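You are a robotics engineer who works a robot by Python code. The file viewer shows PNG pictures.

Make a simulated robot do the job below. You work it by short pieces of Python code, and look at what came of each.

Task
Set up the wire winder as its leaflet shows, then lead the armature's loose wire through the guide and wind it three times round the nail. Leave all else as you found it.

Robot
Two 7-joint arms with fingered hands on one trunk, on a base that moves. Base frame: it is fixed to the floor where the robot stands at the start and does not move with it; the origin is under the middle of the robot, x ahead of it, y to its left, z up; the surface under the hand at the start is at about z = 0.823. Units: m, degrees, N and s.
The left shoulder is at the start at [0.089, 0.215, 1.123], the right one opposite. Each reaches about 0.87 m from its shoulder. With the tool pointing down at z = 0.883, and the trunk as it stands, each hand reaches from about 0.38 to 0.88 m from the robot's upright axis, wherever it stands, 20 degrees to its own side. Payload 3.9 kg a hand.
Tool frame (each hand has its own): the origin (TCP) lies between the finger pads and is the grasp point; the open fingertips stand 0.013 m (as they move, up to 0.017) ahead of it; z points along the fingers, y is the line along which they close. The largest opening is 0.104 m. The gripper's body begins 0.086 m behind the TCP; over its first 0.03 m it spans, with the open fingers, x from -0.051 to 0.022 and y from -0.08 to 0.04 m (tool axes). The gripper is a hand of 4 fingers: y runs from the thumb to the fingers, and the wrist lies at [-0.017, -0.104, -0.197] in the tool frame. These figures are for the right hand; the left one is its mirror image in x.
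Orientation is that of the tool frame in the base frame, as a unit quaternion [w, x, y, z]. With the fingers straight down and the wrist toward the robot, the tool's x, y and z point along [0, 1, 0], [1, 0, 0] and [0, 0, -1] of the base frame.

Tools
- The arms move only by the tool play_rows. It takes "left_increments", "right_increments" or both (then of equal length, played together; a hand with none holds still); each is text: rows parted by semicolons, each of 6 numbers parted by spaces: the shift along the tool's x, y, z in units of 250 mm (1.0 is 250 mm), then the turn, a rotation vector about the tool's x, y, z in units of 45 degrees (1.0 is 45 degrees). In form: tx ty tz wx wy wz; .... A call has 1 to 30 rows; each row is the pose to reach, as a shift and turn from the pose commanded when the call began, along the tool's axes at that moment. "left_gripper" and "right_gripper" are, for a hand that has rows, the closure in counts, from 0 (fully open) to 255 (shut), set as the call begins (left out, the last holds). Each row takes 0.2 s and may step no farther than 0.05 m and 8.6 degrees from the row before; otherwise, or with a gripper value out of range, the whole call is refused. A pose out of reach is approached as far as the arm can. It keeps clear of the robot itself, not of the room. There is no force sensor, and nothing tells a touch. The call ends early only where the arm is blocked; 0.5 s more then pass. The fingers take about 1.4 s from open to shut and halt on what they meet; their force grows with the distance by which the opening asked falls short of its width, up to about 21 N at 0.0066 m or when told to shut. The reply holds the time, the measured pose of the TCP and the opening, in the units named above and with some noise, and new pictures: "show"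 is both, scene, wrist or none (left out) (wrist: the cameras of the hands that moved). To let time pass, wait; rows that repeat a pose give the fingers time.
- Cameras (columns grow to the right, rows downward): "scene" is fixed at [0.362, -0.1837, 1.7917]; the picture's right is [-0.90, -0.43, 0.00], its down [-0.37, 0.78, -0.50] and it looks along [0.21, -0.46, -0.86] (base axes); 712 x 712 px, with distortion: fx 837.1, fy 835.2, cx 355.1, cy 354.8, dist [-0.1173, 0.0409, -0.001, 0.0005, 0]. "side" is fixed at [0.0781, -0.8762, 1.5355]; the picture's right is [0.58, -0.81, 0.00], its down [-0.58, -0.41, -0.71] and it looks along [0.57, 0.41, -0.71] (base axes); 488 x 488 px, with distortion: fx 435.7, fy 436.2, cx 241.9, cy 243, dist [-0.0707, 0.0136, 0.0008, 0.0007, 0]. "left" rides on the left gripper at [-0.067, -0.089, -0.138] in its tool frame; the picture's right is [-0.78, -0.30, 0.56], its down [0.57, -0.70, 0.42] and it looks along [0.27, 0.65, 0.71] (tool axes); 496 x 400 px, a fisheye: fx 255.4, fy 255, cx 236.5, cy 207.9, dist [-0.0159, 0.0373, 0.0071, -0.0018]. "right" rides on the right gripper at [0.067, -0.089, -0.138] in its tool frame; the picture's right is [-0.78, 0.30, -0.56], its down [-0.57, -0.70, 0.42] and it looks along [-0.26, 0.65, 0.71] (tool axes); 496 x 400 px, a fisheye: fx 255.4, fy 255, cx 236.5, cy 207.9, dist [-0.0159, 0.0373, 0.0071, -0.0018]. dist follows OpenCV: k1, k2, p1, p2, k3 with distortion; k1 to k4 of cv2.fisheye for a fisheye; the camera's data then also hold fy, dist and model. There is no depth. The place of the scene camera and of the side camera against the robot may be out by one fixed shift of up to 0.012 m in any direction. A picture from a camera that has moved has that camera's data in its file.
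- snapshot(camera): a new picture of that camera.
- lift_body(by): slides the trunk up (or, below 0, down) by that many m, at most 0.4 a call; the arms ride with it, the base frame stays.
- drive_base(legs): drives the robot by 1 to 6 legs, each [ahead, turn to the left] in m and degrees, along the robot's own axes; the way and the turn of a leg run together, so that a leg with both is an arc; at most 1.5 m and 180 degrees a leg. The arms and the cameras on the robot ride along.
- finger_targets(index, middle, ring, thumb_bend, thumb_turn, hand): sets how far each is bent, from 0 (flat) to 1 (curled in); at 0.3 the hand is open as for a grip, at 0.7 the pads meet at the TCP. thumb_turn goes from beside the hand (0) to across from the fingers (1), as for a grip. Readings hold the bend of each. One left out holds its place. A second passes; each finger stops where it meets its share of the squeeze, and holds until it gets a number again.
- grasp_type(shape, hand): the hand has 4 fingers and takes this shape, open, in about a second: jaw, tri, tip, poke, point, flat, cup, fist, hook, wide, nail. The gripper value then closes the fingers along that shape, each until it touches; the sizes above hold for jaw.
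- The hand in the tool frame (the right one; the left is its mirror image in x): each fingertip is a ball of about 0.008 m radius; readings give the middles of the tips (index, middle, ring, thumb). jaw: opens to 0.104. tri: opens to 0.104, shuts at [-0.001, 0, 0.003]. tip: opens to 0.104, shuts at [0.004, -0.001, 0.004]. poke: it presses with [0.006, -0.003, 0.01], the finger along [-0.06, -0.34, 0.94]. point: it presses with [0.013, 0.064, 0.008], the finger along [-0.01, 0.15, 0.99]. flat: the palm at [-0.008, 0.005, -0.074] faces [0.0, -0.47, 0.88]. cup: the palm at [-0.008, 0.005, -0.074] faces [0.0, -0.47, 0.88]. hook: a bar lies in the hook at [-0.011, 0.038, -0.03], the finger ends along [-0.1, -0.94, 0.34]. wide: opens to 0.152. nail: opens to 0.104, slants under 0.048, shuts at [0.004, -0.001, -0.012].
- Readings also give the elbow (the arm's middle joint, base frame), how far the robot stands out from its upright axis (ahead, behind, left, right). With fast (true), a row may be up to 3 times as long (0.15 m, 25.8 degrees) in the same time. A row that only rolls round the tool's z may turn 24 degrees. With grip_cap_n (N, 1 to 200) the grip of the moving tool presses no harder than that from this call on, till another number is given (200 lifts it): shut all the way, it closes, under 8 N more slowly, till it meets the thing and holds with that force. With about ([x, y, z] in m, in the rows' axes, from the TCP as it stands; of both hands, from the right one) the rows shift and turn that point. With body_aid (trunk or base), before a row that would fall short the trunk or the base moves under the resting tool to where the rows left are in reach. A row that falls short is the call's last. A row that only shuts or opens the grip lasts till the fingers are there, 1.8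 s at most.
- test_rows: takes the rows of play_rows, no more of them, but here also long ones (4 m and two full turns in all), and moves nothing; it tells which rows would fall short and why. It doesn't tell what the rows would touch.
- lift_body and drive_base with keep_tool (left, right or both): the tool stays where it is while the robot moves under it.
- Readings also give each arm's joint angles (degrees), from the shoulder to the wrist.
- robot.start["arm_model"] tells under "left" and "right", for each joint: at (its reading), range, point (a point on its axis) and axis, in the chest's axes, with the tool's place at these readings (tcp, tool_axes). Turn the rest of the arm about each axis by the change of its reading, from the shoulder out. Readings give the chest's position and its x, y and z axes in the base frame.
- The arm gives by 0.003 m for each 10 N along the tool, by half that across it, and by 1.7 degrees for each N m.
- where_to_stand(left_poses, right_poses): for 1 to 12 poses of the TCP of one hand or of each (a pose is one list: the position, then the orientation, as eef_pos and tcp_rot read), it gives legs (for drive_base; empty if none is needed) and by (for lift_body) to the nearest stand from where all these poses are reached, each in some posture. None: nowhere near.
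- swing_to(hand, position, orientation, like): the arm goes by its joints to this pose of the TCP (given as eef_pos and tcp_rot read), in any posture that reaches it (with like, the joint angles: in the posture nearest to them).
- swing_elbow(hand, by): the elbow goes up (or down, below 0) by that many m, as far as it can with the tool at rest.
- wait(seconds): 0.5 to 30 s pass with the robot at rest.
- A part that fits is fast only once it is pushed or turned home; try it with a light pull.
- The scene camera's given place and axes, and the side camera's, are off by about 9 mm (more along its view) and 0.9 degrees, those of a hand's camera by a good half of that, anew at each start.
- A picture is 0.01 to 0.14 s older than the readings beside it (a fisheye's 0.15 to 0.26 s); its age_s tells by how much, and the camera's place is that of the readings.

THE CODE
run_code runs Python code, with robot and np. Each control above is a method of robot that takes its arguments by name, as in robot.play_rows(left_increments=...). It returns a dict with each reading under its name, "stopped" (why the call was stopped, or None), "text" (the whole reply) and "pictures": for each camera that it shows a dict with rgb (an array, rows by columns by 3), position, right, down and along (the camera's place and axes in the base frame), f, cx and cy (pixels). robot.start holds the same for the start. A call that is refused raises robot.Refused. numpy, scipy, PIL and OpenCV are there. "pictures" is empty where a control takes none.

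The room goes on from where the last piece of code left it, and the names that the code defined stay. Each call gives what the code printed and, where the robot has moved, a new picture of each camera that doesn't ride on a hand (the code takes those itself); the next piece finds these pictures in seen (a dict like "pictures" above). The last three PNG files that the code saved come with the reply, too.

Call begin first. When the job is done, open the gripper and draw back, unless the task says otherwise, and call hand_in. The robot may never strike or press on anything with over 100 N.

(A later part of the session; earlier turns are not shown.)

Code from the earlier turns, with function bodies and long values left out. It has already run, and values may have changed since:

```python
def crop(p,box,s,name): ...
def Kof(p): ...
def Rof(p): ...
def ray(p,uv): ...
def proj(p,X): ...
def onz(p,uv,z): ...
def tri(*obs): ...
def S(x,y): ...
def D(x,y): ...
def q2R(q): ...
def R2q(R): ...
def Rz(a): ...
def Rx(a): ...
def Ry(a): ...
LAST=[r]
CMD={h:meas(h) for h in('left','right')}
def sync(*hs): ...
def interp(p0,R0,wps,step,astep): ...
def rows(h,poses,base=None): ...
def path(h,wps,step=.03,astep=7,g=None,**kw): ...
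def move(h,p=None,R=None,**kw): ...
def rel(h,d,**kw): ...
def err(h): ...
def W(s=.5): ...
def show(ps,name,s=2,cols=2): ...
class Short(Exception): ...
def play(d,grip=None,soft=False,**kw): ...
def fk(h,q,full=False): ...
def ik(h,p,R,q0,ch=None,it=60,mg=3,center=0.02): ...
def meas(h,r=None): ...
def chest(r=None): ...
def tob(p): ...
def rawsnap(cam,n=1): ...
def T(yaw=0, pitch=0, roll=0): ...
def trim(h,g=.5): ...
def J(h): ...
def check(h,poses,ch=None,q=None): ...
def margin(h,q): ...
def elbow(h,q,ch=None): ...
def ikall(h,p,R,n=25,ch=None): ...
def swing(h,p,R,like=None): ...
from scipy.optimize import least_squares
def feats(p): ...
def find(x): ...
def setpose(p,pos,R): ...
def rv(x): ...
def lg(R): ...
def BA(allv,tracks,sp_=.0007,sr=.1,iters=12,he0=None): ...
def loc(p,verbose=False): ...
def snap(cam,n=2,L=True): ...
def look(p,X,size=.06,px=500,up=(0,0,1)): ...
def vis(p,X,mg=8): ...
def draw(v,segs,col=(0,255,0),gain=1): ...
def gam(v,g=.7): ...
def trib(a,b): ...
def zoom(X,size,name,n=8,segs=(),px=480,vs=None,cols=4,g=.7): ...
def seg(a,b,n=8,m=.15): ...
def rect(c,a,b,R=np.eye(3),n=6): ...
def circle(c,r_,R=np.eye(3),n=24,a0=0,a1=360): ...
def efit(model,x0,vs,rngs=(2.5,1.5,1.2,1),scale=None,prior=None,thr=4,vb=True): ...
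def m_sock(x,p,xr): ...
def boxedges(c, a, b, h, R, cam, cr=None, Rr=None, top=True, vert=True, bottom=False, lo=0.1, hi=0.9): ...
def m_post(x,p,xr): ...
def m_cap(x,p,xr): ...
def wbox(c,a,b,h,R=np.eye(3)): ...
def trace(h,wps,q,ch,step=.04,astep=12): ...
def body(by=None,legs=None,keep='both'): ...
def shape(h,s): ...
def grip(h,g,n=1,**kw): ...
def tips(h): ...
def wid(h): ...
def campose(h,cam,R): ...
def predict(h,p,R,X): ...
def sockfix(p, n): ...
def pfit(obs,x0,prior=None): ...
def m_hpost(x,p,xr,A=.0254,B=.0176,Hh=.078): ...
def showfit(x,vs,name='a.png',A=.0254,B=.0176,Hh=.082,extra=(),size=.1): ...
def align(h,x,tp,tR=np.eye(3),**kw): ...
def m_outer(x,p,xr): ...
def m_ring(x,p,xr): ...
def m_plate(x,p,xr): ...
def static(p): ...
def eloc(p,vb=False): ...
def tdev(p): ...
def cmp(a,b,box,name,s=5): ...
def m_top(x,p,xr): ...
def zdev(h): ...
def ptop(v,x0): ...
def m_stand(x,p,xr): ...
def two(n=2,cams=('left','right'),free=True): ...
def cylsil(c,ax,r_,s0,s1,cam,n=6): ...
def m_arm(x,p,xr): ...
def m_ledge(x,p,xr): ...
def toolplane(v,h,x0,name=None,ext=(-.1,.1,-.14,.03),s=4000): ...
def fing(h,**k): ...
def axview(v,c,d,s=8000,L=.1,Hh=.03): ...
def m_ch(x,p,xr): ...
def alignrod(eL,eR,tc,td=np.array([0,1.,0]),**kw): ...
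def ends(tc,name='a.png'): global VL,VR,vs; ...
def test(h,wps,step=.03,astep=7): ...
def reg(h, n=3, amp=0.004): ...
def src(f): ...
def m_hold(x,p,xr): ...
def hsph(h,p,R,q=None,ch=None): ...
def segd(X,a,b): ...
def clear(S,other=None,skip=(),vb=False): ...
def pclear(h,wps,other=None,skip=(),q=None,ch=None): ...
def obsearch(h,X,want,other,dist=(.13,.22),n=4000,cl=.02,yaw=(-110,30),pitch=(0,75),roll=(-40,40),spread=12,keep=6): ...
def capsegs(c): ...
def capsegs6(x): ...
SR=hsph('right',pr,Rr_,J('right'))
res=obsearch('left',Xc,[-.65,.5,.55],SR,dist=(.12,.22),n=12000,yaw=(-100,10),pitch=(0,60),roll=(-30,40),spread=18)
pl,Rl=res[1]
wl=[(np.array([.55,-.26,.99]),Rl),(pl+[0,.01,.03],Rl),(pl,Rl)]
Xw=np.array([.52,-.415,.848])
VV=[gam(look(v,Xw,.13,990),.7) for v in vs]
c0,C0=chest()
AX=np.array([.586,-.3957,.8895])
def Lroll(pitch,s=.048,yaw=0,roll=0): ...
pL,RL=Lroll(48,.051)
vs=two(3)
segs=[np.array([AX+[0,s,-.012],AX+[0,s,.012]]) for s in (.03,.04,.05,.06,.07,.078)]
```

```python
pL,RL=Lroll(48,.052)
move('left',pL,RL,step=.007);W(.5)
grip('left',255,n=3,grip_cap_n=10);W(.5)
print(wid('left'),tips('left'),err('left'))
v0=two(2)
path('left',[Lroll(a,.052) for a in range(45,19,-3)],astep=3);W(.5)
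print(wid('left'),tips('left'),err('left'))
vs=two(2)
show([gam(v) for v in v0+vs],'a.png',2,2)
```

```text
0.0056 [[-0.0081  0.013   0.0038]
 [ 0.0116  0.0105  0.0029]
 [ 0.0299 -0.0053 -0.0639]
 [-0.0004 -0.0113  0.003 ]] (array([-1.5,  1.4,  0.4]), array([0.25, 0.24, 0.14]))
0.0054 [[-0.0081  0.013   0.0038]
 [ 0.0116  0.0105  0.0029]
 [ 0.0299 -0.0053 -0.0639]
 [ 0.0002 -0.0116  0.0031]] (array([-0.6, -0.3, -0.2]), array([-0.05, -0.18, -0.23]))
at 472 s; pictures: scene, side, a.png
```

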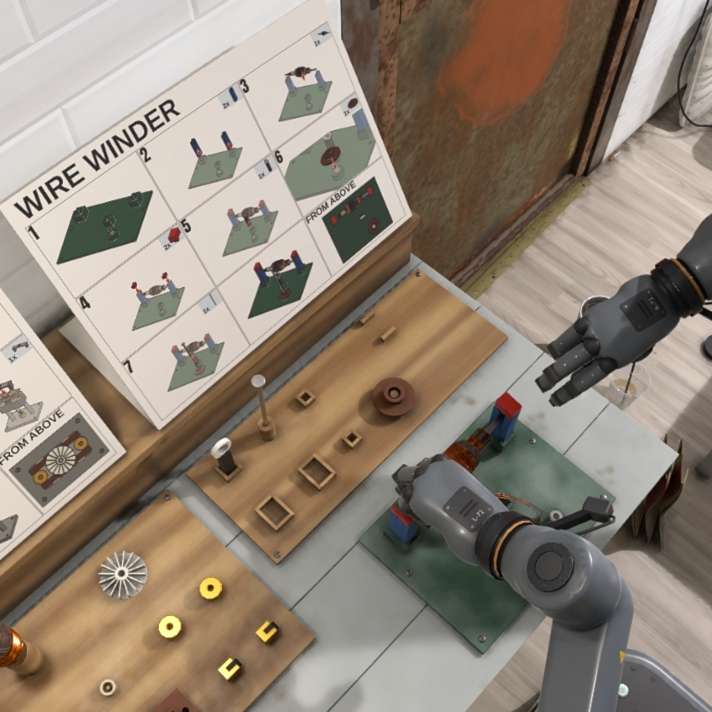

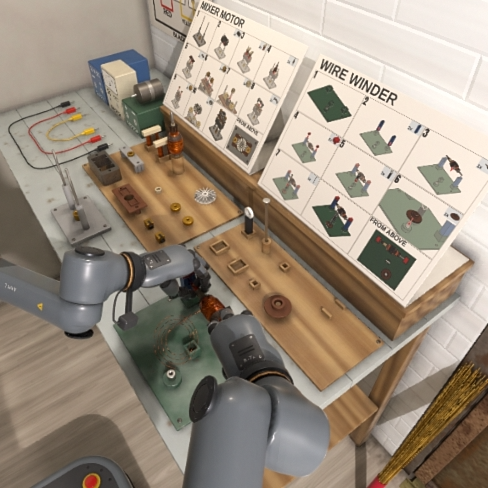

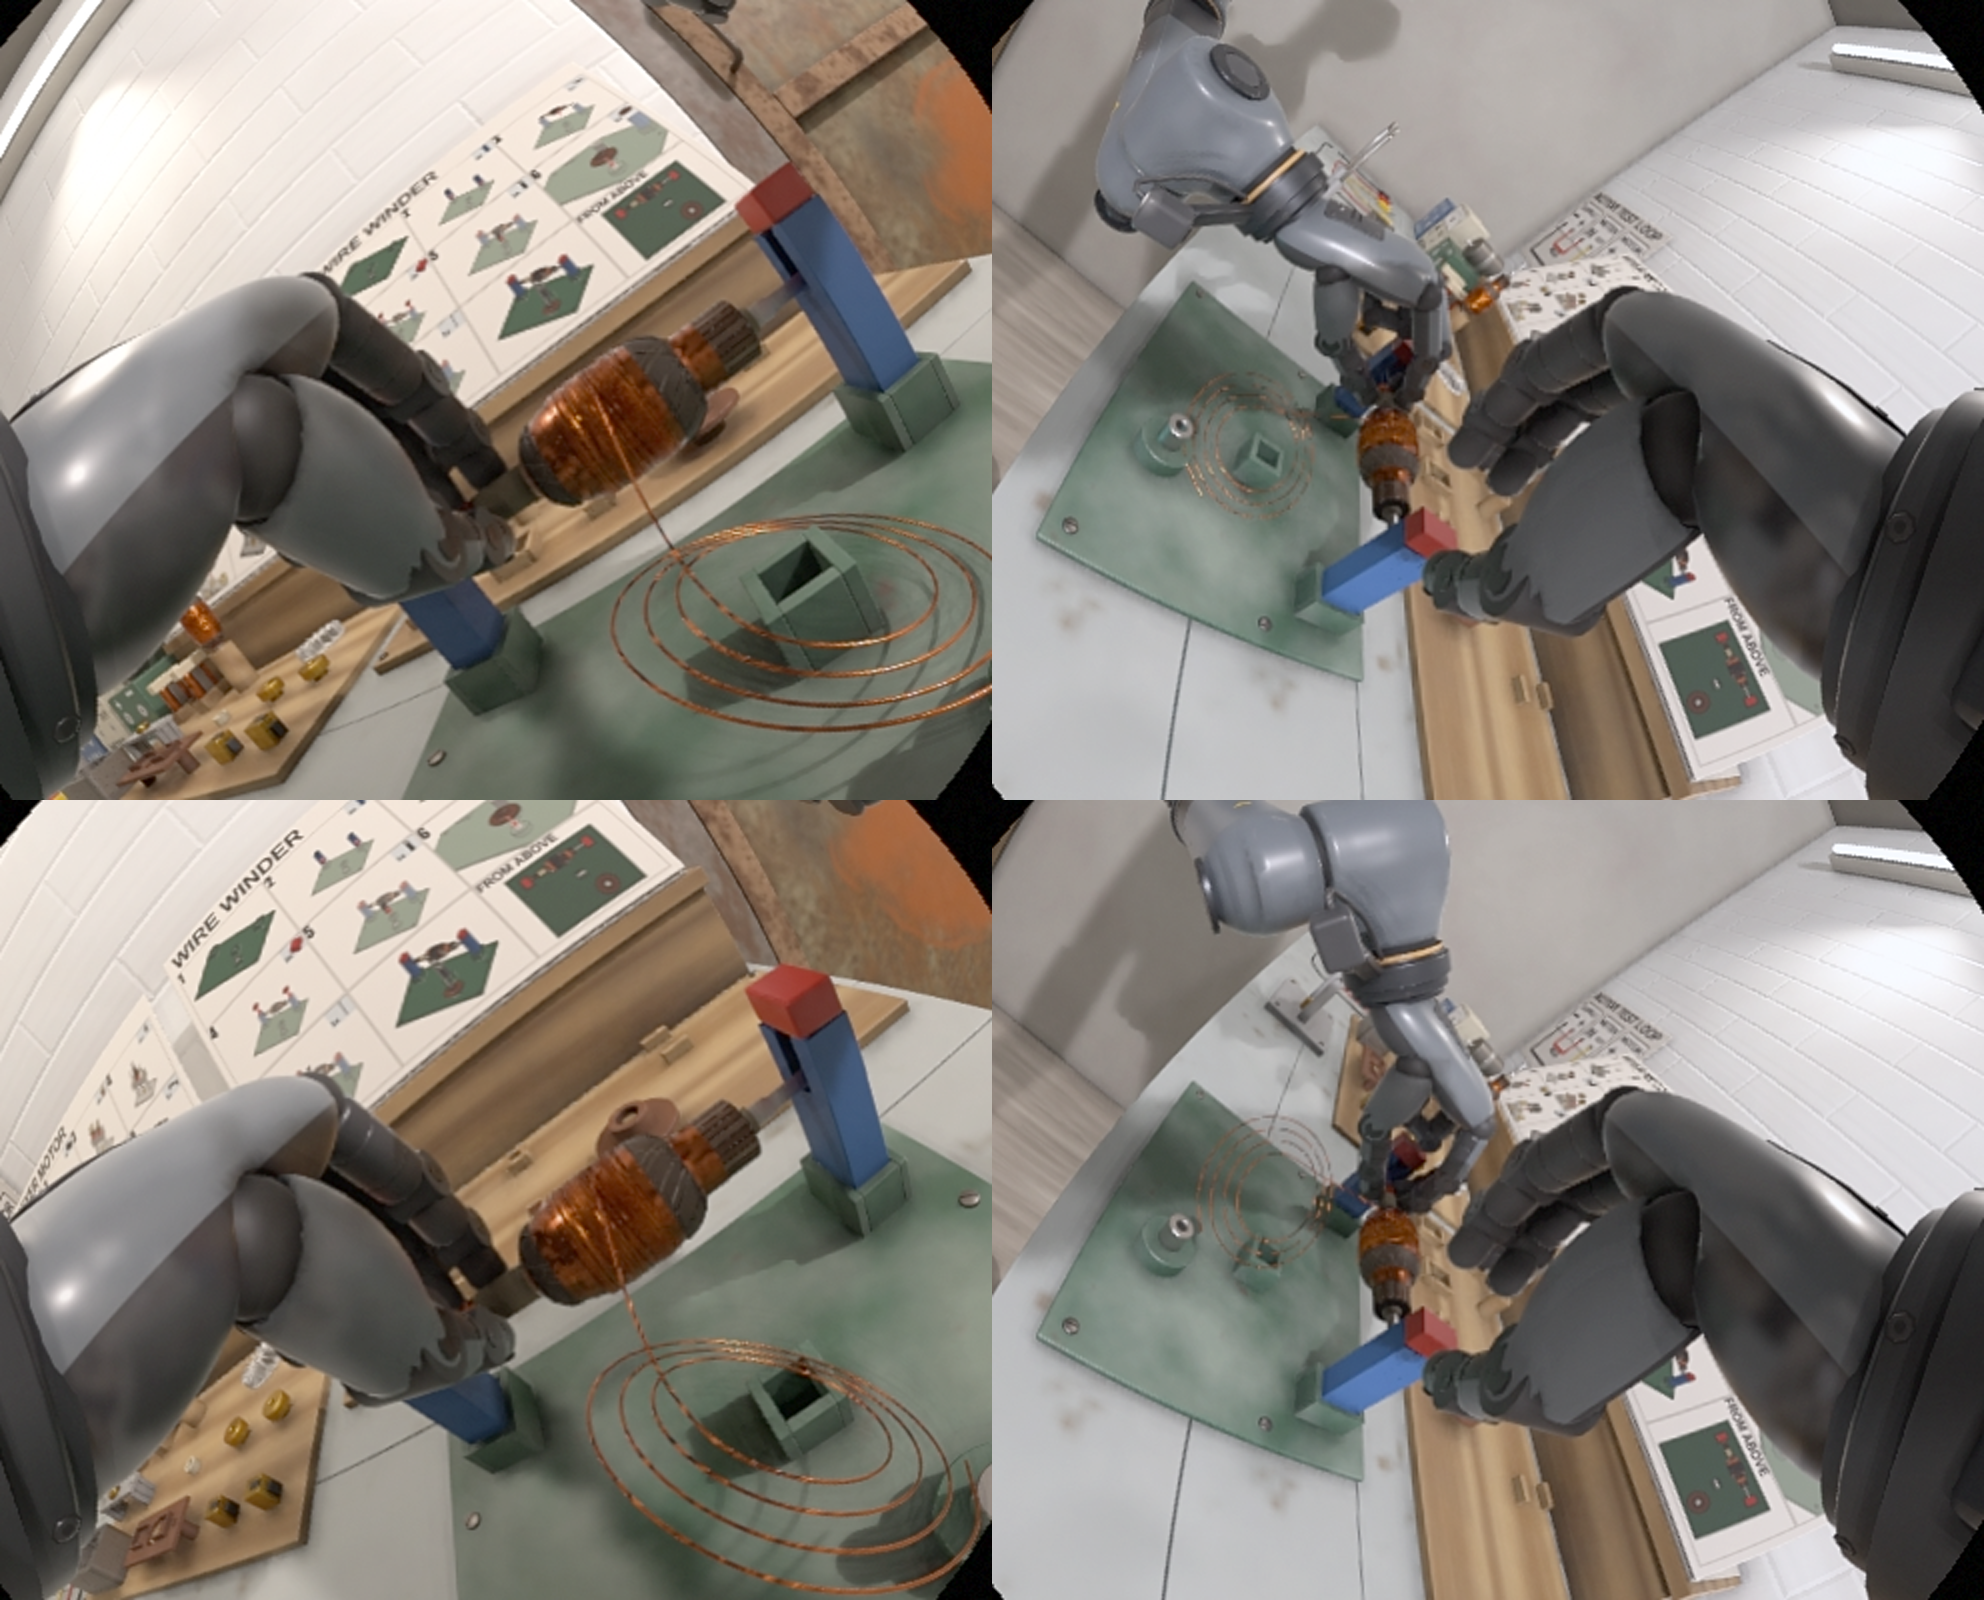

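```python
path('left',[Lroll(a,.052) for a in range(18,-4,-3)],astep=3);W(1)
print(wid('left'),tips('left'),err('left'),J('left'))
vs=two(4)
Xw=np.array([.505,-.425,.9])
VV=[gam(look(v,Xw,.13,990),.7) for v in vs]
show(VV,'a.png',1,2)
```

```text
0.0054 [[-0.0081  0.013   0.0038]
 [ 0.0116  0.0105  0.0029]
 [ 0.0299 -0.0053 -0.0639]
 [ 0.0002 -0.0116  0.0031]] (array([0. , 0.6, 1.5]), array([ 0.04,  0.21, -0.06])) [18.4, 24.8, -45.4, 116.1, 3.3, -89.0, 55.0]
at 475 s; pictures: scene, side, a.png
```

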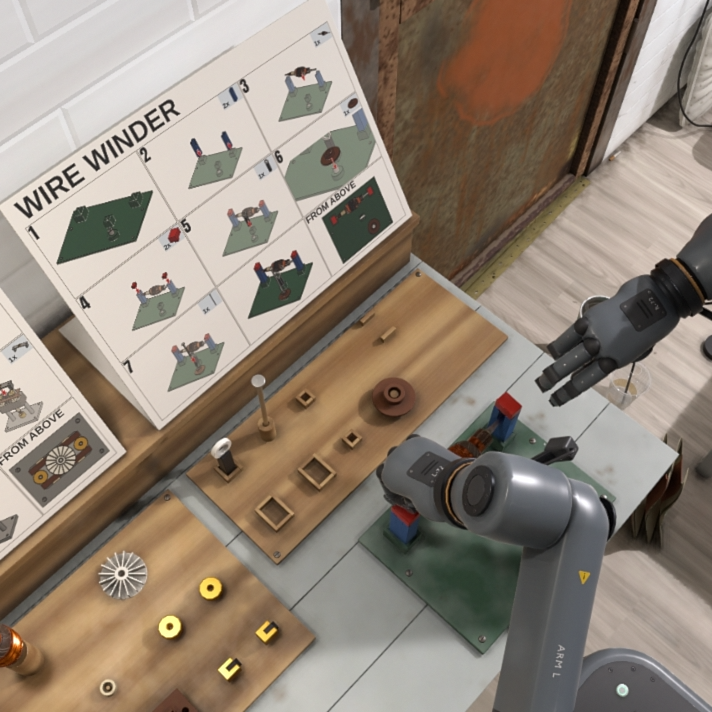

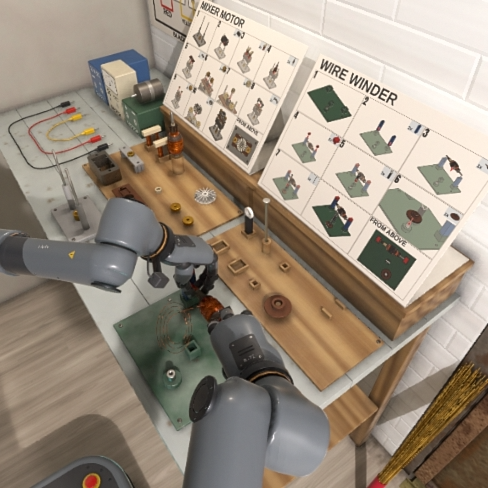

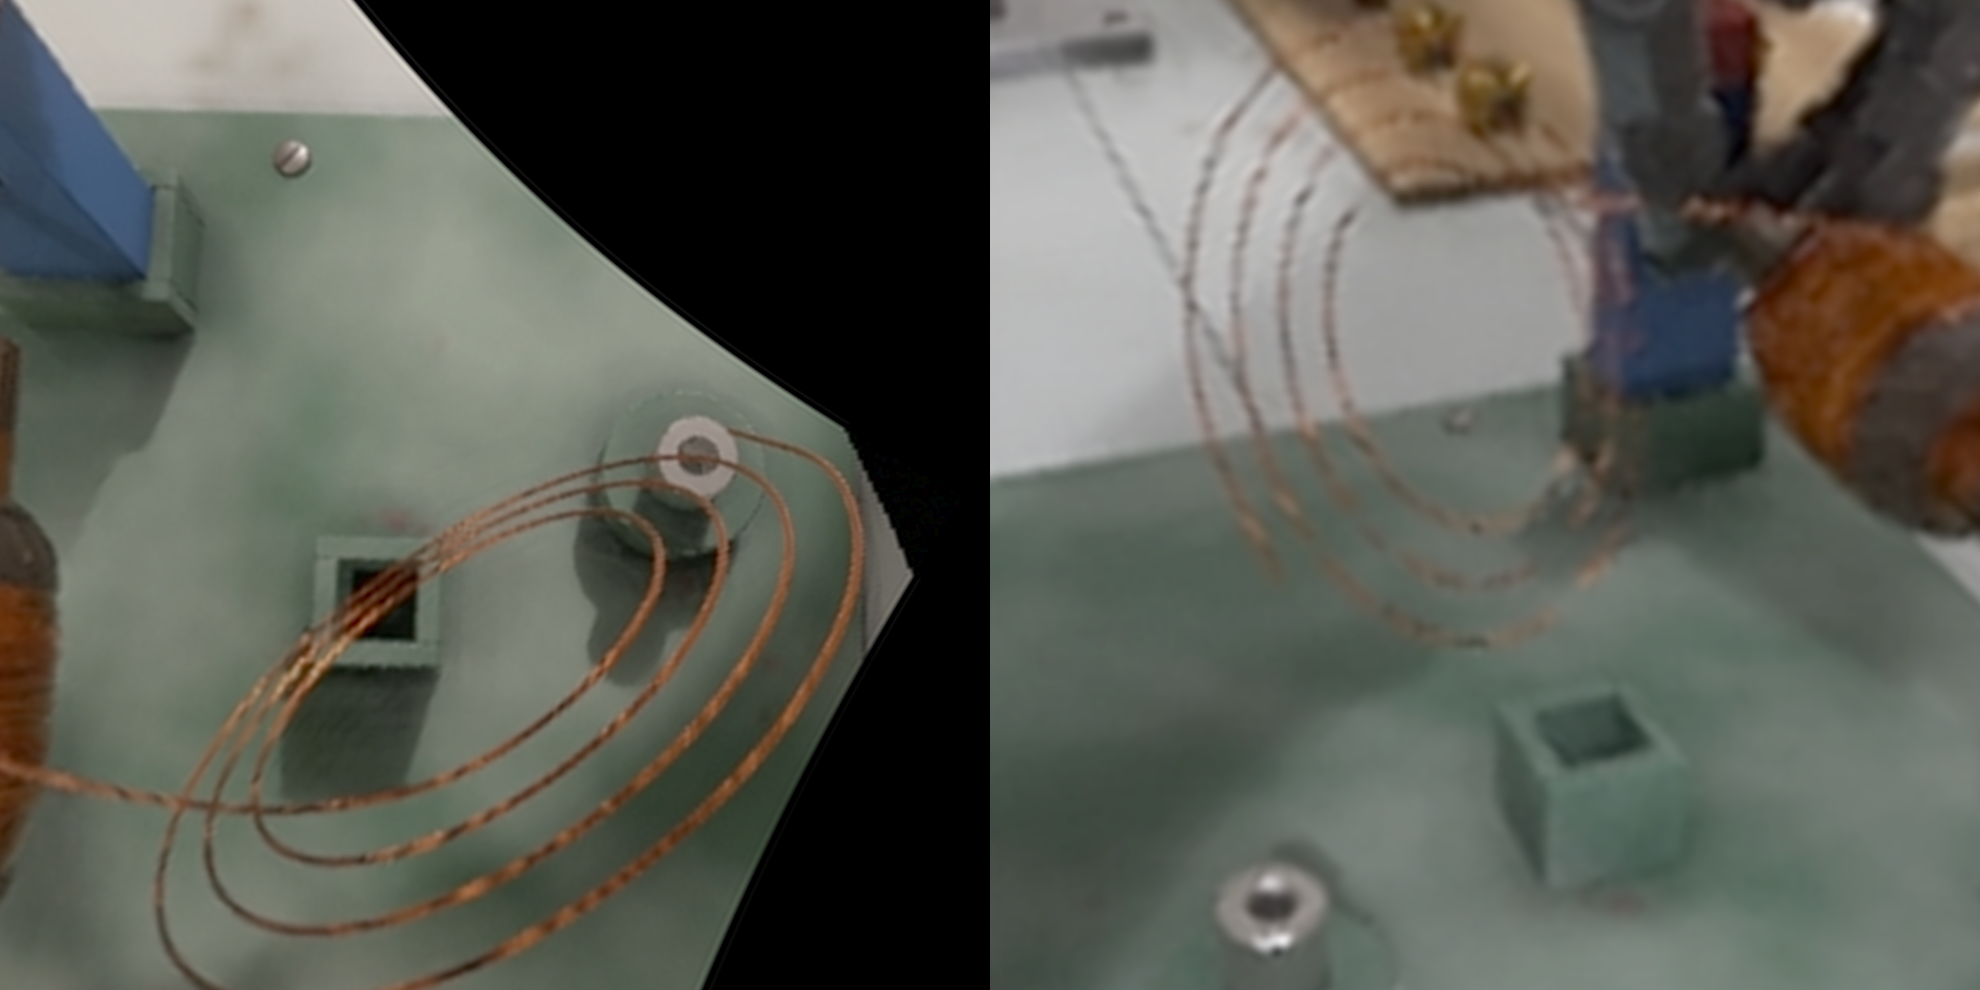

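```python
from scipy.interpolate import splprep,splev
from scipy.spatial import cKDTree
def dens(pts,n=200):
    pts=np.array(pts,float);tck,_=splprep(pts.T,s=0,k=min(3,len(pts)-1));return np.array(splev(np.linspace(0,1,n),tck)).T
def resamp(Cv,ds):
    s=np.r_[0,np.cumsum(np.linalg.norm(np.diff(Cv,axis=0),axis=1))];t=np.arange(0,s[-1]+1e-9,ds)
    return np.c_[[np.interp(t,s,Cv[:,i]) for i in range(Cv.shape[1])]].T
def wtri(VA,pa,VB,pb,ds=.005,sm=1.):
    A=dens(pa,120);B=dens(pb,120);da=ray(VA,A);db=ray(VB,B);b=VB['position']-VA['position']
    n=np.cross(da[:,None],db[None]);nn=np.linalg.norm(n,axis=2);D=abs(n@b)/nn
    ta=(np.cross(b,db)[None]*n).sum(2)/nn**2
    Cc=np.full(D.shape,np.inf);Cc[0,0]=D[0,0];bk=np.zeros(D.shape,int)
    for i in range(len(A)):
        for j in range(len(B)):
            if i==j==0:continue
            o=[Cc[i-1,j-1] if i and j else np.inf,Cc[i-1,j]+3e-4 if i else np.inf,Cc[i,j-1]+3e-4 if j else np.inf];k=int(np.argmin(o));bk[i,j]=k;Cc[i,j]=o[k]+D[i,j]
    ends=[(len(A)-1,j) for j in range(60,len(B))]+[(i,len(B)-1) for i in range(60,len(A))]
    i,j=min(ends,key=lambda e:Cc[e]/(e[0]+e[1]));Pn=[]
    while i or j:
        Pn.append(tri((VA,A[i]),(VB,B[j]))[0]);k=bk[i,j];i,j=(i-1,j-1) if k==0 else (i-1,j) if k==1 else (i,j-1)
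    Pn.append(tri((VA,A[0]),(VB,B[0]))[0]);Pn=np.array(Pn[::-1]);Cv=resamp(Pn,ds)
    A=dens(pa,1500);B=dens(pb,1500);tA=cKDTree(A);tB=cKDTree(B)
    def f(x):
        X_=x.reshape(-1,3);o=[]
        for V,Q,t in((VA,A,tA),(VB,B,tB)):
            u=proj(V,X_);k=t.query(u)[1];k[0]=0;sc=np.linalg.norm(X_-V['position'],axis=1)[:,None]/V['f']*1e3;o.append(((u-Q[k])*sc).ravel())
        o.append(np.diff(X_,3,axis=0).ravel()*1e3*sm);return np.concatenate(o)
    s=least_squares(f,Cv.ravel(),x_scale=1e-3,max_nfev=40);print('rms mm %.2f'%np.sqrt(np.mean(s.fun**2)),'end gap',np.round(D[0,0]*1e3,1))
    return resamp(dens(s.x.reshape(-1,3),400),ds)
pa=[(731,431),(790,446),(835,472),(857,520),(850,590),(820,665),(770,742),(700,815),(620,880),(520,942)]
pb=[(290,585),(262,530),(228,460),(205,370),(197,280),(206,190),(235,125),(285,65)]
WC=wtri(VV[0],pa,VV[1],pb);print(np.round(WC,4))
pa2=[(560,473),(640,458),(700,458),(755,478),(788,530),(782,595),(745,665),(690,735),(610,808),(520,870)]
show([draw(V,[WC]) for V in VV],'a.png',.7,2)
```

```text
rms mm 0.09 end gap 1.0
[[ 0.4742 -0.4348  0.8991]
 [ 0.4728 -0.4332  0.9036]
 [ 0.4713 -0.4316  0.9081]
 [ 0.47   -0.4299  0.9126]
 [ 0.4689 -0.4281  0.9172]
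 [ 0.4684 -0.426   0.9217]
 [ 0.4683 -0.4235  0.926 ]
 [ 0.4687 -0.4207  0.9302]
 [ 0.4695 -0.4175  0.9339]
 [ 0.4708 -0.414   0.9372]
 [ 0.4726 -0.4103  0.94  ]
 [ 0.4748 -0.4065  0.9424]
 [ 0.4774 -0.4027  0.9445]
 [ 0.4804 -0.3991  0.9462]
 [ 0.4837 -0.3957  0.9478]
 [ 0.4873 -0.3925  0.9491]]
at 475 s; pictures: a.png
```

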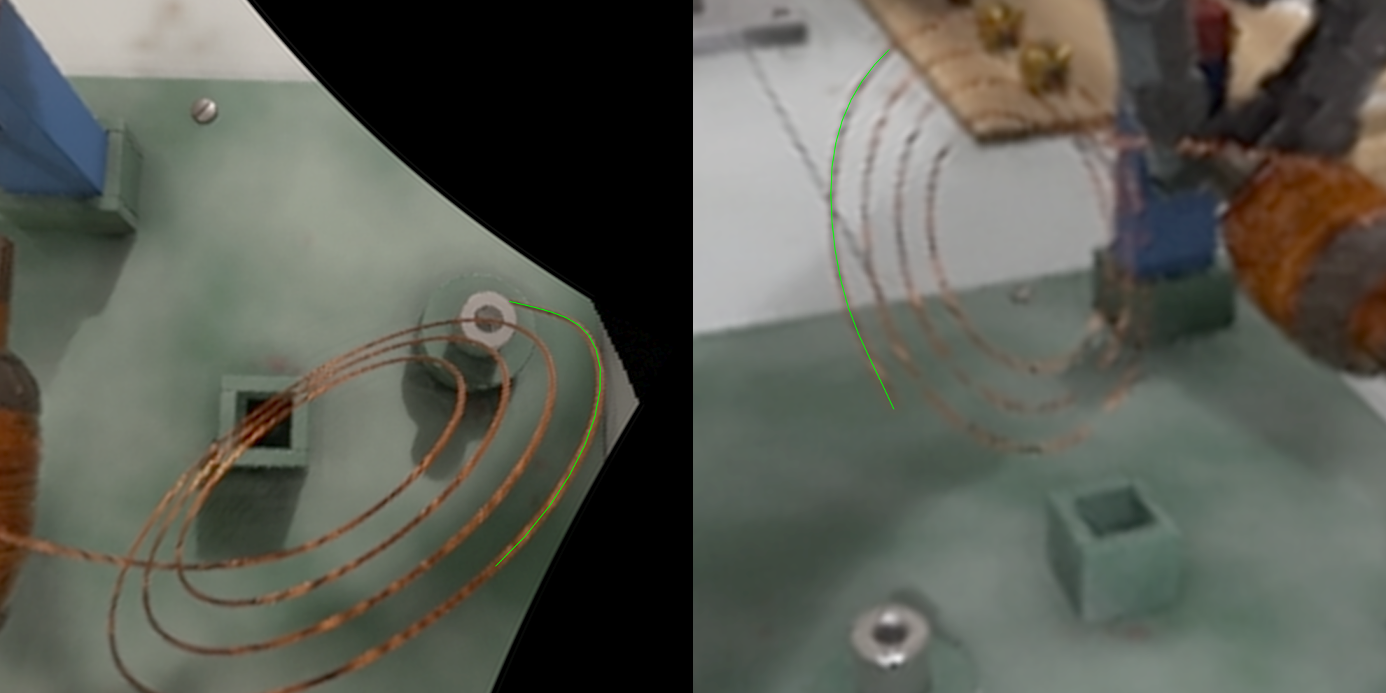

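```python
shape('right','tip')
for g in (150,200,230,245,255):
    grip('right',g,n=3,grip_cap_n=200);W(.5);print(g,wid('right'),tips('right').round(4).tolist())
vs=two(2)
show([gam(look(vs[1],CMD['right'][0],.1,700),.6)],'a.png',1,1)
```

```text
150 0.043 [[0.0091, 0.0286, 0.0041], [-0.0113, -0.0022, -0.0461], [-0.0302, -0.0069, -0.0543], [-0.0006, -0.0312, 0.0036]]
200 0.0233 [[0.0084, 0.017, 0.0042], [-0.0113, -0.0022, -0.0461], [-0.0302, -0.0069, -0.0543], [-0.0006, -0.0208, 0.0026]]
230 0.0086 [[0.0084, 0.012, 0.004], [-0.0103, -0.0039, -0.0462], [-0.0302, -0.0069, -0.0543], [0.0006, -0.013, 0.0024]]
245 0.0043 [[0.0066, 0.0091, 0.004], [-0.0115, -0.0033, -0.0463], [-0.0302, -0.0069, -0.0543], [0.0001, -0.0109, 0.0026]]
255 0.0 [[0.0063, -0.008, -0.0009], [-0.0108, -0.0012, -0.0536], [-0.0293, -0.0059, -0.0649], [-0.0045, 0.0042, -0.0015]]
at 486 s; pictures: scene, side, a.png
```

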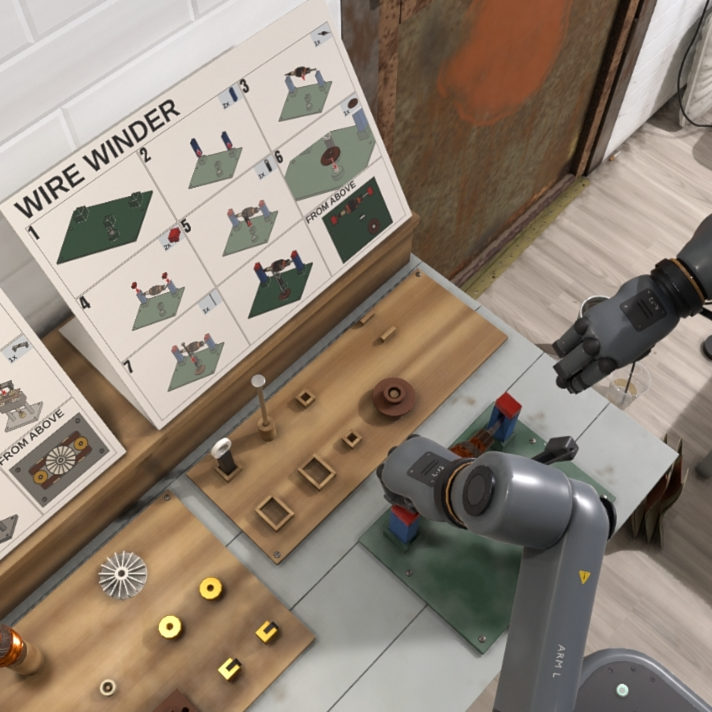

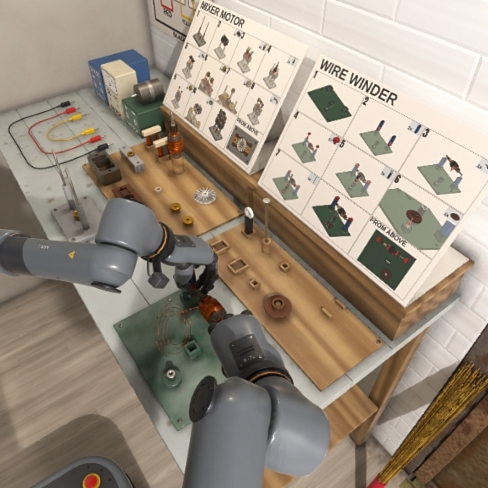

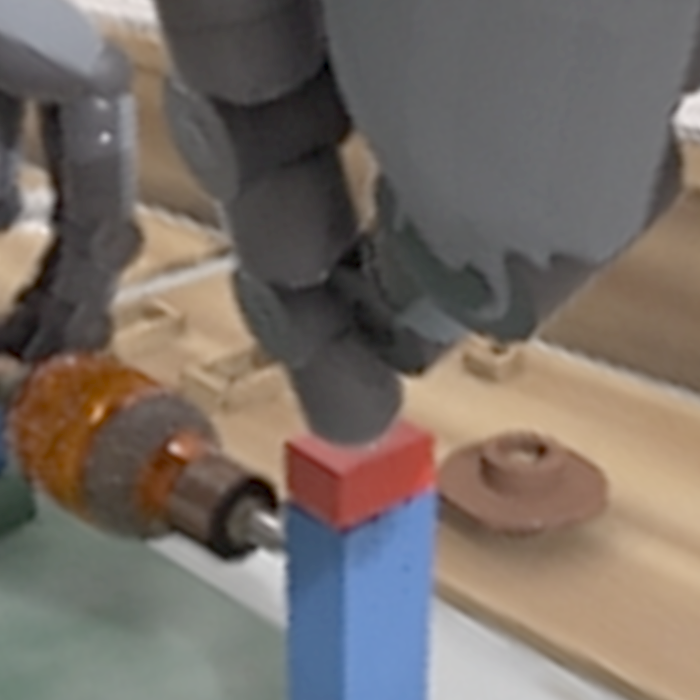

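```python
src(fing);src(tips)
grip('right',235,n=3);W(.5)
print([ (k,LAST[0][k]) for k in LAST[0] if 'right' in k and ('bend' in k or 'finger' in k)])
for tt in (.95,.9,.85):
    fing('right',thumb_turn=tt);print(tt,tips('right').round(4).tolist(),[LAST[0][k] for k in LAST[0] if 'right' in k and 'bend' in k])
```

```text
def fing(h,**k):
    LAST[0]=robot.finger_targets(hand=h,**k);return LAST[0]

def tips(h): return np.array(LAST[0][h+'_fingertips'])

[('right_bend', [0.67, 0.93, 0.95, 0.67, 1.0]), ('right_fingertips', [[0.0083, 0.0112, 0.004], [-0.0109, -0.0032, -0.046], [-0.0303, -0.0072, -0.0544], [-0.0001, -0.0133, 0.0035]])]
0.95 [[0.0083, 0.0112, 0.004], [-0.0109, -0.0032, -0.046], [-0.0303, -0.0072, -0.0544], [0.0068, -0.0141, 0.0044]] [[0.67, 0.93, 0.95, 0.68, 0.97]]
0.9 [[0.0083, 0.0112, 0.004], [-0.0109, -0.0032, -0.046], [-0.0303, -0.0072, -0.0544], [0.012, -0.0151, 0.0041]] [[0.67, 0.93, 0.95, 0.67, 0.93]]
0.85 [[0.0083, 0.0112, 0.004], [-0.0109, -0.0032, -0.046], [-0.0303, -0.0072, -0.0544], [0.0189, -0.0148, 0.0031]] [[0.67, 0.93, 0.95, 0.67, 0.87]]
at 491 s; pictures: scene, side
```

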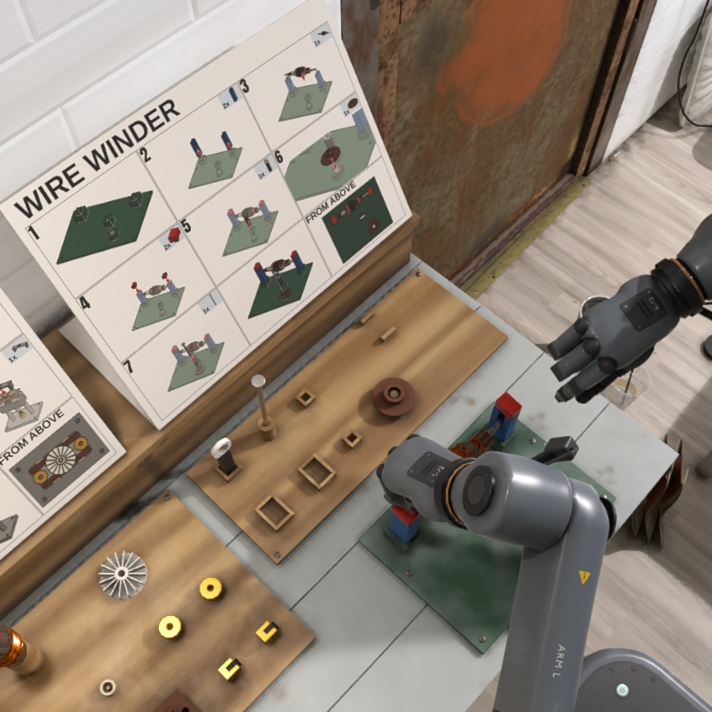

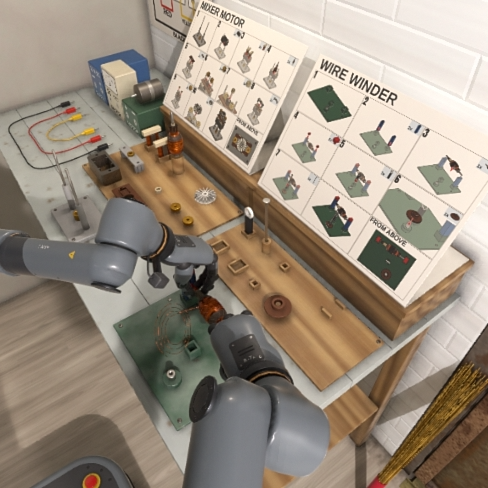

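```python
for b in (.6,.65,.68,.70,.71,.72,.73,.75,.6):
    fing('right',thumb_turn=.945,index=b,thumb_bend=b);t=tips('right');print(b,t[0].round(4),t[3].round(4),LAST[0]['right_bend'],wid('right'),LAST[0].get('t'))
print(LAST[0]['text'][:900])
```

```text
0.6 [0.0091 0.0214 0.0051] [ 0.0069 -0.0231  0.003 ] [0.6, 0.93, 0.95, 0.59, 0.96] 0.0285 491.9
0.65 [0.0081 0.0153 0.0039] [ 0.0068 -0.0165  0.003 ] [0.65, 0.93, 0.95, 0.64, 0.96] 0.0158 492.7
0.68 [0.0077 0.0114 0.0036] [ 0.0071 -0.0122  0.0029] [0.68, 0.93, 0.95, 0.67, 0.97] 0.0082 493.6
0.7 [0.0073 0.0083 0.0038] [ 0.0075 -0.0112  0.0032] [0.7, 0.93, 0.95, 0.68, 0.97] 0.0032 494.5
0.71 [0.0071 0.0063 0.003 ] [ 0.0083 -0.0088  0.0027] [0.71, 0.93, 0.95, 0.71, 0.97] 0.0 495.4
0.72 [0.0069 0.0068 0.0018] [ 0.0075 -0.0073  0.0027] [0.71, 0.93, 0.95, 0.72, 0.97] 0.0 496.4
0.73 [0.0065 0.0048 0.0026] [ 0.0075 -0.0073  0.0027] [0.71, 0.93, 0.95, 0.71, 0.97] 0.0 497.2
0.75 [0.0065 0.0048 0.0026] [ 0.0076 -0.0071  0.0019] [0.71, 0.93, 0.95, 0.71, 0.97] 0.0 498.1
0.6 [0.009  0.0206 0.0044] [ 0.007  -0.0227  0.003 ] [0.6, 0.93, 0.95, 0.6, 0.96] 0.0292 499.2
t: 499.2
left_eef_pos: [0.4436, -0.5143, 0.8932]
left_tcp_rot: [-0.023, 0.814, 0.581, -0.016]
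left_grip_width: 0.0052
left_shape: tri
left_bend: [0.67, 0.68, 1.0, 0.69, 1.0]
left_fingertips: [[-0.0077, 0.0126, 0.0039], [0.0107, 0.0096, 0.0038], [0.0299, -0.0053, -0.0639], [-0.0002, -0.0123, 0.0023]]
left_joint angles: [18.4, 24.8, -45.5, 116.1, 3.3, -89.1, 55.0]
left_elbow: [0.228, -0.1647, 0.9889]
right_eef_pos: [0.3457, -0.6701, 0.9657]
right_tcp_rot: [0.156, 0.262, 0.935, 0.181]
right_grip_width: 0.0292
right_shape: fingers
right_bend: [0.6, 0.93, 0.95, 0.6, 0.96]
right_fingertips: [[0.009, 0.0206, 0.0044], [-0.0109, -0.0032, -0.046], [-0.0303, -0.0072, -0.0544], [0.007, -0.0227, 0.003]]
right_joint angles: [8.5, 71.7, -23.6, 130.4, 102.2, -34.7, -53.3]
right_elbow: [-0.0988, -0.9119, 1.1431]
trunk travel left (down, up): [-0.692, 0.248]
robot x, y, heading: [-0.0533, -0.4061, -19.0]
at 499 s; pictures: scene, side
```

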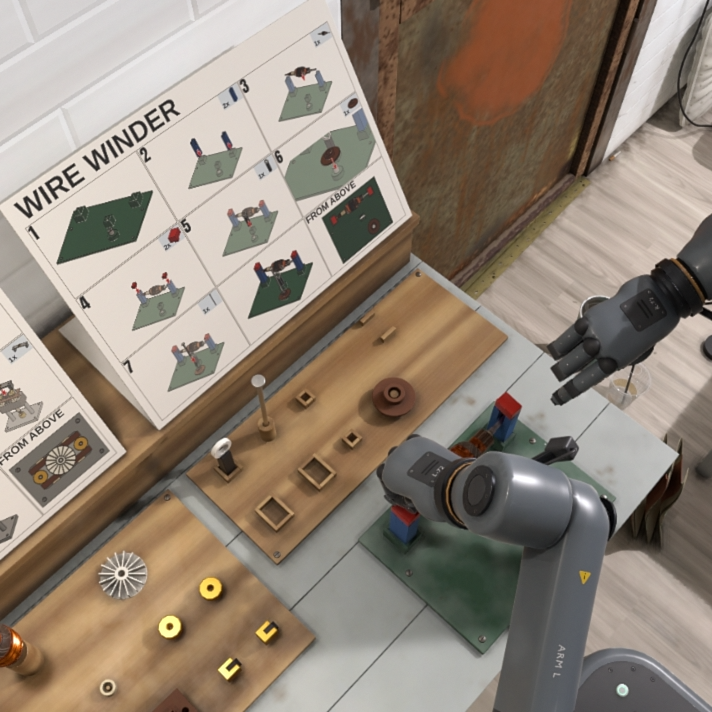

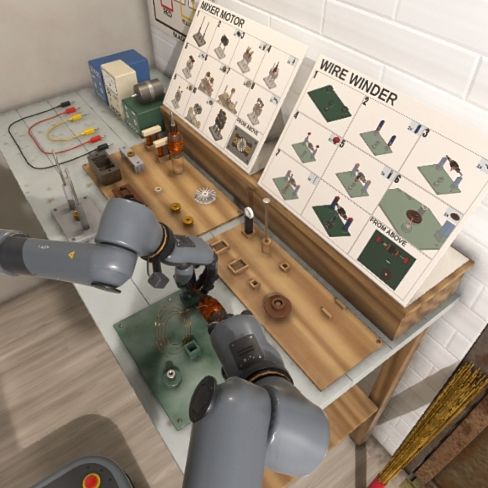

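```python
PP={'right':np.array([.007,-.001,.0022]),'left':np.array([-.007,-.001,.0022])}
u_,s_,vt=np.linalg.svd(WC-WC.mean(0));nW=vt[2]*np.sign(vt[2][1]);print(nW)
k=4;tW=WC[k+1]-WC[k-1];tW/=np.linalg.norm(tW)
def frame(y,z):
    z=np.array(z,float);y=np.array(y,float);y/=np.linalg.norm(y);z=z-y*(y@z);z/=np.linalg.norm(z);return np.c_[np.cross(y,z),y,z]
rad=np.cross(nW,tW);rad*=np.sign(rad[0]);print(tW,rad)
SL=hsph('left',*CMD['left'],J('left'))
c0,C0=chest()
for a in (0,20,35,50):
  for tw in (0,-15,-30):
    z=rad*np.cos(np.radians(a))-tW*np.sin(np.radians(a));y=rv(tW*np.radians(tw))@nW;z=rv(tW*np.radians(tw))@z
    R=frame(y,z);p=WC[k]-R@PP['right']
    print(a,tw,np.round(R[:,2],2),np.round(R[:,1],2),pclear('right',[(p-R[:,2]*.05,R),(p,R)],SL,skip=('coil',)))
```

```text
[-0.6046  0.6738 -0.4247]
[-0.1574  0.3967  0.9043] [ 0.7779  0.6136 -0.1338]
0 0 [ 0.78  0.61 -0.13] [-0.6   0.67 -0.42] (np.float64(0.026), 'other', 'margin', 3, 'err', np.float64(0.0198), array([ -23.,   32.,  -24.,  140.,   68.,  -53., -158.]))
0 -15 [ 0.91  0.42 -0.02] [-0.38  0.81 -0.45] (np.float64(0.023), 'other', 'margin', 3, 'err', np.float64(0.0291), array([ -25.,   42.,  -39.,  140.,   43.,  -23., -141.]))
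0 -30 [0.98 0.19 0.09] [-0.13  0.89 -0.44] (np.float64(0.02), 'other', 'margin', 3, 'err', np.float64(0.0301), array([-30.,  33., -46., 126., -31.,  -3., -82.]))
20 0 [ 0.79  0.44 -0.43] [-0.6   0.67 -0.42] (np.float64(0.018), 'other', 'margin', 3, 'err', np.float64(0.0402), array([ -28.,   -8.,  -27.,  141.,   28.,  -89., -150.]))
20 -15 [ 0.91  0.25 -0.33] [-0.38  0.81 -0.45] (np.float64(0.015), 'other', 'margin', 3, 'err', np.float64(0.0456), array([ -47.,  -20.,  -37.,  141.,   15.,  -74., -161.]))
20 -30 [ 0.97  0.04 -0.22] [-0.13  0.89 -0.44] (np.float64(0.012), 'other', 'margin', 3, 'err', np.float64(0.034), array([ 13.,  57., -78., 134., -41., -44., -26.]))
35 0 [ 0.74  0.27 -0.62] [-0.6   0.67 -0.42] (np.float64(0.01), 'other', 'margin', 3, 'err', np.float64(0.0243), array([ -13.,   12.,  -35.,  141.,   26.,  -89., -116.]))
35 -15 [ 0.84  0.1  -0.53] [-0.38  0.81 -0.45] (np.float64(0.007), 'other', 'margin', 3, 'err', np.float64(0.0281), array([ -25.,    5.,  -43.,  141.,    5.,  -76., -115.]))
35 -30 [ 0.89 -0.08 -0.44] [-0.13  0.89 -0.44] (np.float64(0.005), 'other', 'margin', 3, 'err', np.float64(0.0219), array([-24.,  16., -52., 138., -14., -59., -89.]))
50 0 [ 0.63  0.08 -0.77] [-0.6   0.67 -0.42] (np.float64(0.001), 'other', 'margin', 3, 'err', np.float64(0.0068), array([  8.,  28., -43., 139.,  35., -92., -84.]))
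50 -15 [ 0.71 -0.05 -0.7 ] [-0.38  0.81 -0.45] (np.float64(-0.001), 'other', 'margin', 3, 'err', np.float64(0.0), array([ -7.,  13., -46., 138.,   8., -90., -87.]))
50 -30 [ 0.75 -0.2  -0.63] [-0.13  0.89 -0.44] (np.float64(-0.003), 'other', 'margin', 3, 'err', np.float64(0.003), array([-12.,  12., -52., 137., -10., -80., -77.]))
at 499 s; pictures: none, as the robot has not moved
```

```python
for du,dv in((-.1,0),(-.12,.05)):
 ch=(c0+[du,dv,0],C0)
 qr=ik('right',*CMD['right'],J('right'),ch)[0];ql=ik('left',*CMD['left'],J('left'),ch)[0];SL=hsph('left',*CMD['left'],ql,ch);print(np.round(ql),np.round(qr))
 for a in (0,20,35):
  for tw in (15,0,-15):
    z=rad*np.cos(np.radians(a))-tW*np.sin(np.radians(a));y=rv(tW*np.radians(tw))@nW;z=rv(tW*np.radians(tw))@z
    R=frame(y,z);p=WC[k]-R@PP['right']
    print(a,tw,np.round(R[:,2],2),np.round(R[:,1],2),pclear('right',[(p-R[:,2]*.04,R),(p,R)],SL,skip=('coil',),q=qr,ch=ch))
```

```text
[ 33.  24. -44.  96.  13. -80.  54.] [ 23.  55. -26. 109. 100. -48. -56.]
0 15 [ 0.59  0.77 -0.23] [-0.79  0.49 -0.38] (np.float64(0.027), 'other', 'margin', 12, 'err', np.float64(0.0), array([   8.,   36.,  -22.,  116.,   91.,  -66., -159.]))
0 0 [ 0.78  0.61 -0.13] [-0.6   0.67 -0.42] (np.float64(0.025), 'other', 'margin', 13, 'err', np.float64(0.0), array([   7.,   51.,  -36.,  125.,   85.,  -34., -151.]))
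0 -15 [ 0.91  0.42 -0.02] [-0.38  0.81 -0.45] (np.float64(0.022), 'other', 'margin', 11, 'err', np.float64(0.0), array([  8.,  55., -57., 122.,   6.,  -5., -81.]))
20 15 [ 0.62  0.58 -0.53] [-0.79  0.49 -0.38] (np.float64(0.019), 'other', 'margin', 14, 'err', np.float64(0.0), array([  23.,   51.,  -40.,  123.,   83.,  -57., -126.]))
20 0 [ 0.79  0.44 -0.43] [-0.6   0.67 -0.42] (np.float64(0.017), 'other', 'margin', 6, 'err', np.float64(0.0), array([  20.,   55.,  -49.,  130.,   58.,  -40., -105.]))
20 -15 [ 0.91  0.25 -0.33] [-0.38  0.81 -0.45] (np.float64(0.014), 'other', 'margin', 7, 'err', np.float64(0.0), array([ 16.,  54., -58., 130.,  17., -32., -73.]))
35 15 [ 0.59  0.4  -0.71] [-0.79  0.49 -0.38] (np.float64(0.011), 'other', 'margin', 14, 'err', np.float64(0.0), array([  37.,   53.,  -51.,  122.,   78.,  -61., -105.]))
35 0 [ 0.74  0.27 -0.62] [-0.6   0.67 -0.42] (np.float64(0.009), 'other', 'margin', 7, 'err', np.float64(0.0), array([ 29.,  52., -52., 129.,  55., -55., -88.]))
35 -15 [ 0.84  0.1  -0.53] [-0.38  0.81 -0.45] (np.float64(0.007), 'other', 'margin', 6, 'err', np.float64(0.0), array([ 22.,  48., -56., 131.,  27., -53., -68.]))
[ 40.  17. -48.  87.  13. -79.  57.] [ 23.  54. -20. 101. 105. -55. -64.]
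0 15 [ 0.59  0.77 -0.23] [-0.79  0.49 -0.38] (np.float64(0.027), 'other', 'margin', 8, 'err', np.float64(0.0), array([   7.,   34.,  -14.,  111.,   95.,  -75., -164.]))
0 0 [ 0.78  0.61 -0.13] [-0.6   0.67 -0.42] (np.float64(0.025), 'other', 'margin', 9, 'err', np.float64(0.0), array([  -1.,   39.,  -18.,  121.,   88.,  -53., -161.]))
0 -15 [ 0.91  0.42 -0.02] [-0.38  0.81 -0.45] (np.float64(0.022), 'other', 'margin', 11, 'err', np.float64(0.0), array([  11.,   64.,  -55.,  124.,   34.,   -0., -102.]))
20 15 [ 0.62  0.58 -0.53] [-0.79  0.49 -0.38] (np.float64(0.019), 'other', 'margin', 19, 'err', np.float64(0.0), array([  19.,   51.,  -30.,  119.,   89.,  -64., -135.]))
20 0 [ 0.79  0.44 -0.43] [-0.6   0.67 -0.42] (np.float64(0.017), 'other', 'margin', 9, 'err', np.float64(0.0), array([  14.,   57.,  -37.,  127.,   71.,  -43., -119.]))
20 -15 [ 0.91  0.25 -0.33] [-0.38  0.81 -0.45] (np.float64(0.014), 'other', 'margin', 7, 'err', np.float64(0.0), array([ 11.,  59., -48., 130.,  33., -29., -87.]))
35 15 [ 0.59  0.4  -0.71] [-0.79  0.49 -0.38] (np.float64(0.011), 'other', 'margin', 17, 'err', np.float64(0.0), array([  33.,   56.,  -44.,  119.,   85.,  -64., -114.]))
35 0 [ 0.74  0.27 -0.62] [-0.6   0.67 -0.42] (np.float64(0.009), 'other', 'margin', 9, 'err', np.float64(0.0), array([ 24.,  56., -44., 127.,  64., -55., -98.]))
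35 -15 [ 0.84  0.1  -0.53] [-0.38  0.81 -0.45] (np.float64(0.007), 'other', 'margin', 6, 'err', np.float64(0.0), array([ 17.,  53., -47., 130.,  37., -50., -78.]))
at 499 s; pictures: none, as the robot has not moved
```

```python
body(legs=[[-.05,0]]);print(wid('left'),tips('left').round(4).tolist())
body(legs=[[-.05,0]]);print(wid('left'),tips('left').round(4).tolist())
W(.5)
reg('right')
vs=two(3);print(tdev(vs[0]),tdev(vs[1]))
VV=[gam(look(v,Xw,.13,990),.7) for v in vs]
show([draw(V,[WC]) for V in VV],'a.png',1,2)
```

```text
None [ 0.0273 -0.3997  1.2383] (array([1. , 0. , 0.6]), array([ 0.13,  0.14, -0.22])) (array([-0.1, -0.9,  1. ]), array([-0.23, -0.45,  0.24])) [24.5, 22.6, -42.8, 106.7, 7.0, -85.7, 52.7] [17.3, 64.9, -26.8, 120.4, 102.4, -40.2, -54.8]
0.005 [[-0.0077, 0.0126, 0.0039], [0.0107, 0.0096, 0.0038], [0.0299, -0.0053, -0.0639], [-0.0002, -0.0123, 0.0023]]
None [-0.0219 -0.3989  1.2382] (array([ 1. , -0.1,  1.1]), array([0.13, 0.14, 0.03])) (array([-0.2, -0.6,  1.1]), array([-0.23, -0.45,  0.24])) [31.1, 20.3, -41.0, 96.0, 10.3, -81.8, 50.3] [25.2, 58.4, -28.9, 109.5, 103.1, -45.1, -57.6]
0.005 [[-0.0077, 0.0126, 0.0039], [0.0107, 0.0096, 0.0038], [0.0299, -0.0053, -0.0639], [-0.0002, -0.0123, 0.0023]]
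reg right [0.7556 0.2778 0.5889] [-0.23   -0.43    0.2383]
(array([-0.3, -0.3,  2.2]), array([ 0.14,  0.07, -0.12])) (array([-0.3,  0.5, -0.1]), array([ 0.  ,  0.02, -0.02]))
at 506 s; pictures: scene, side, a.png
```

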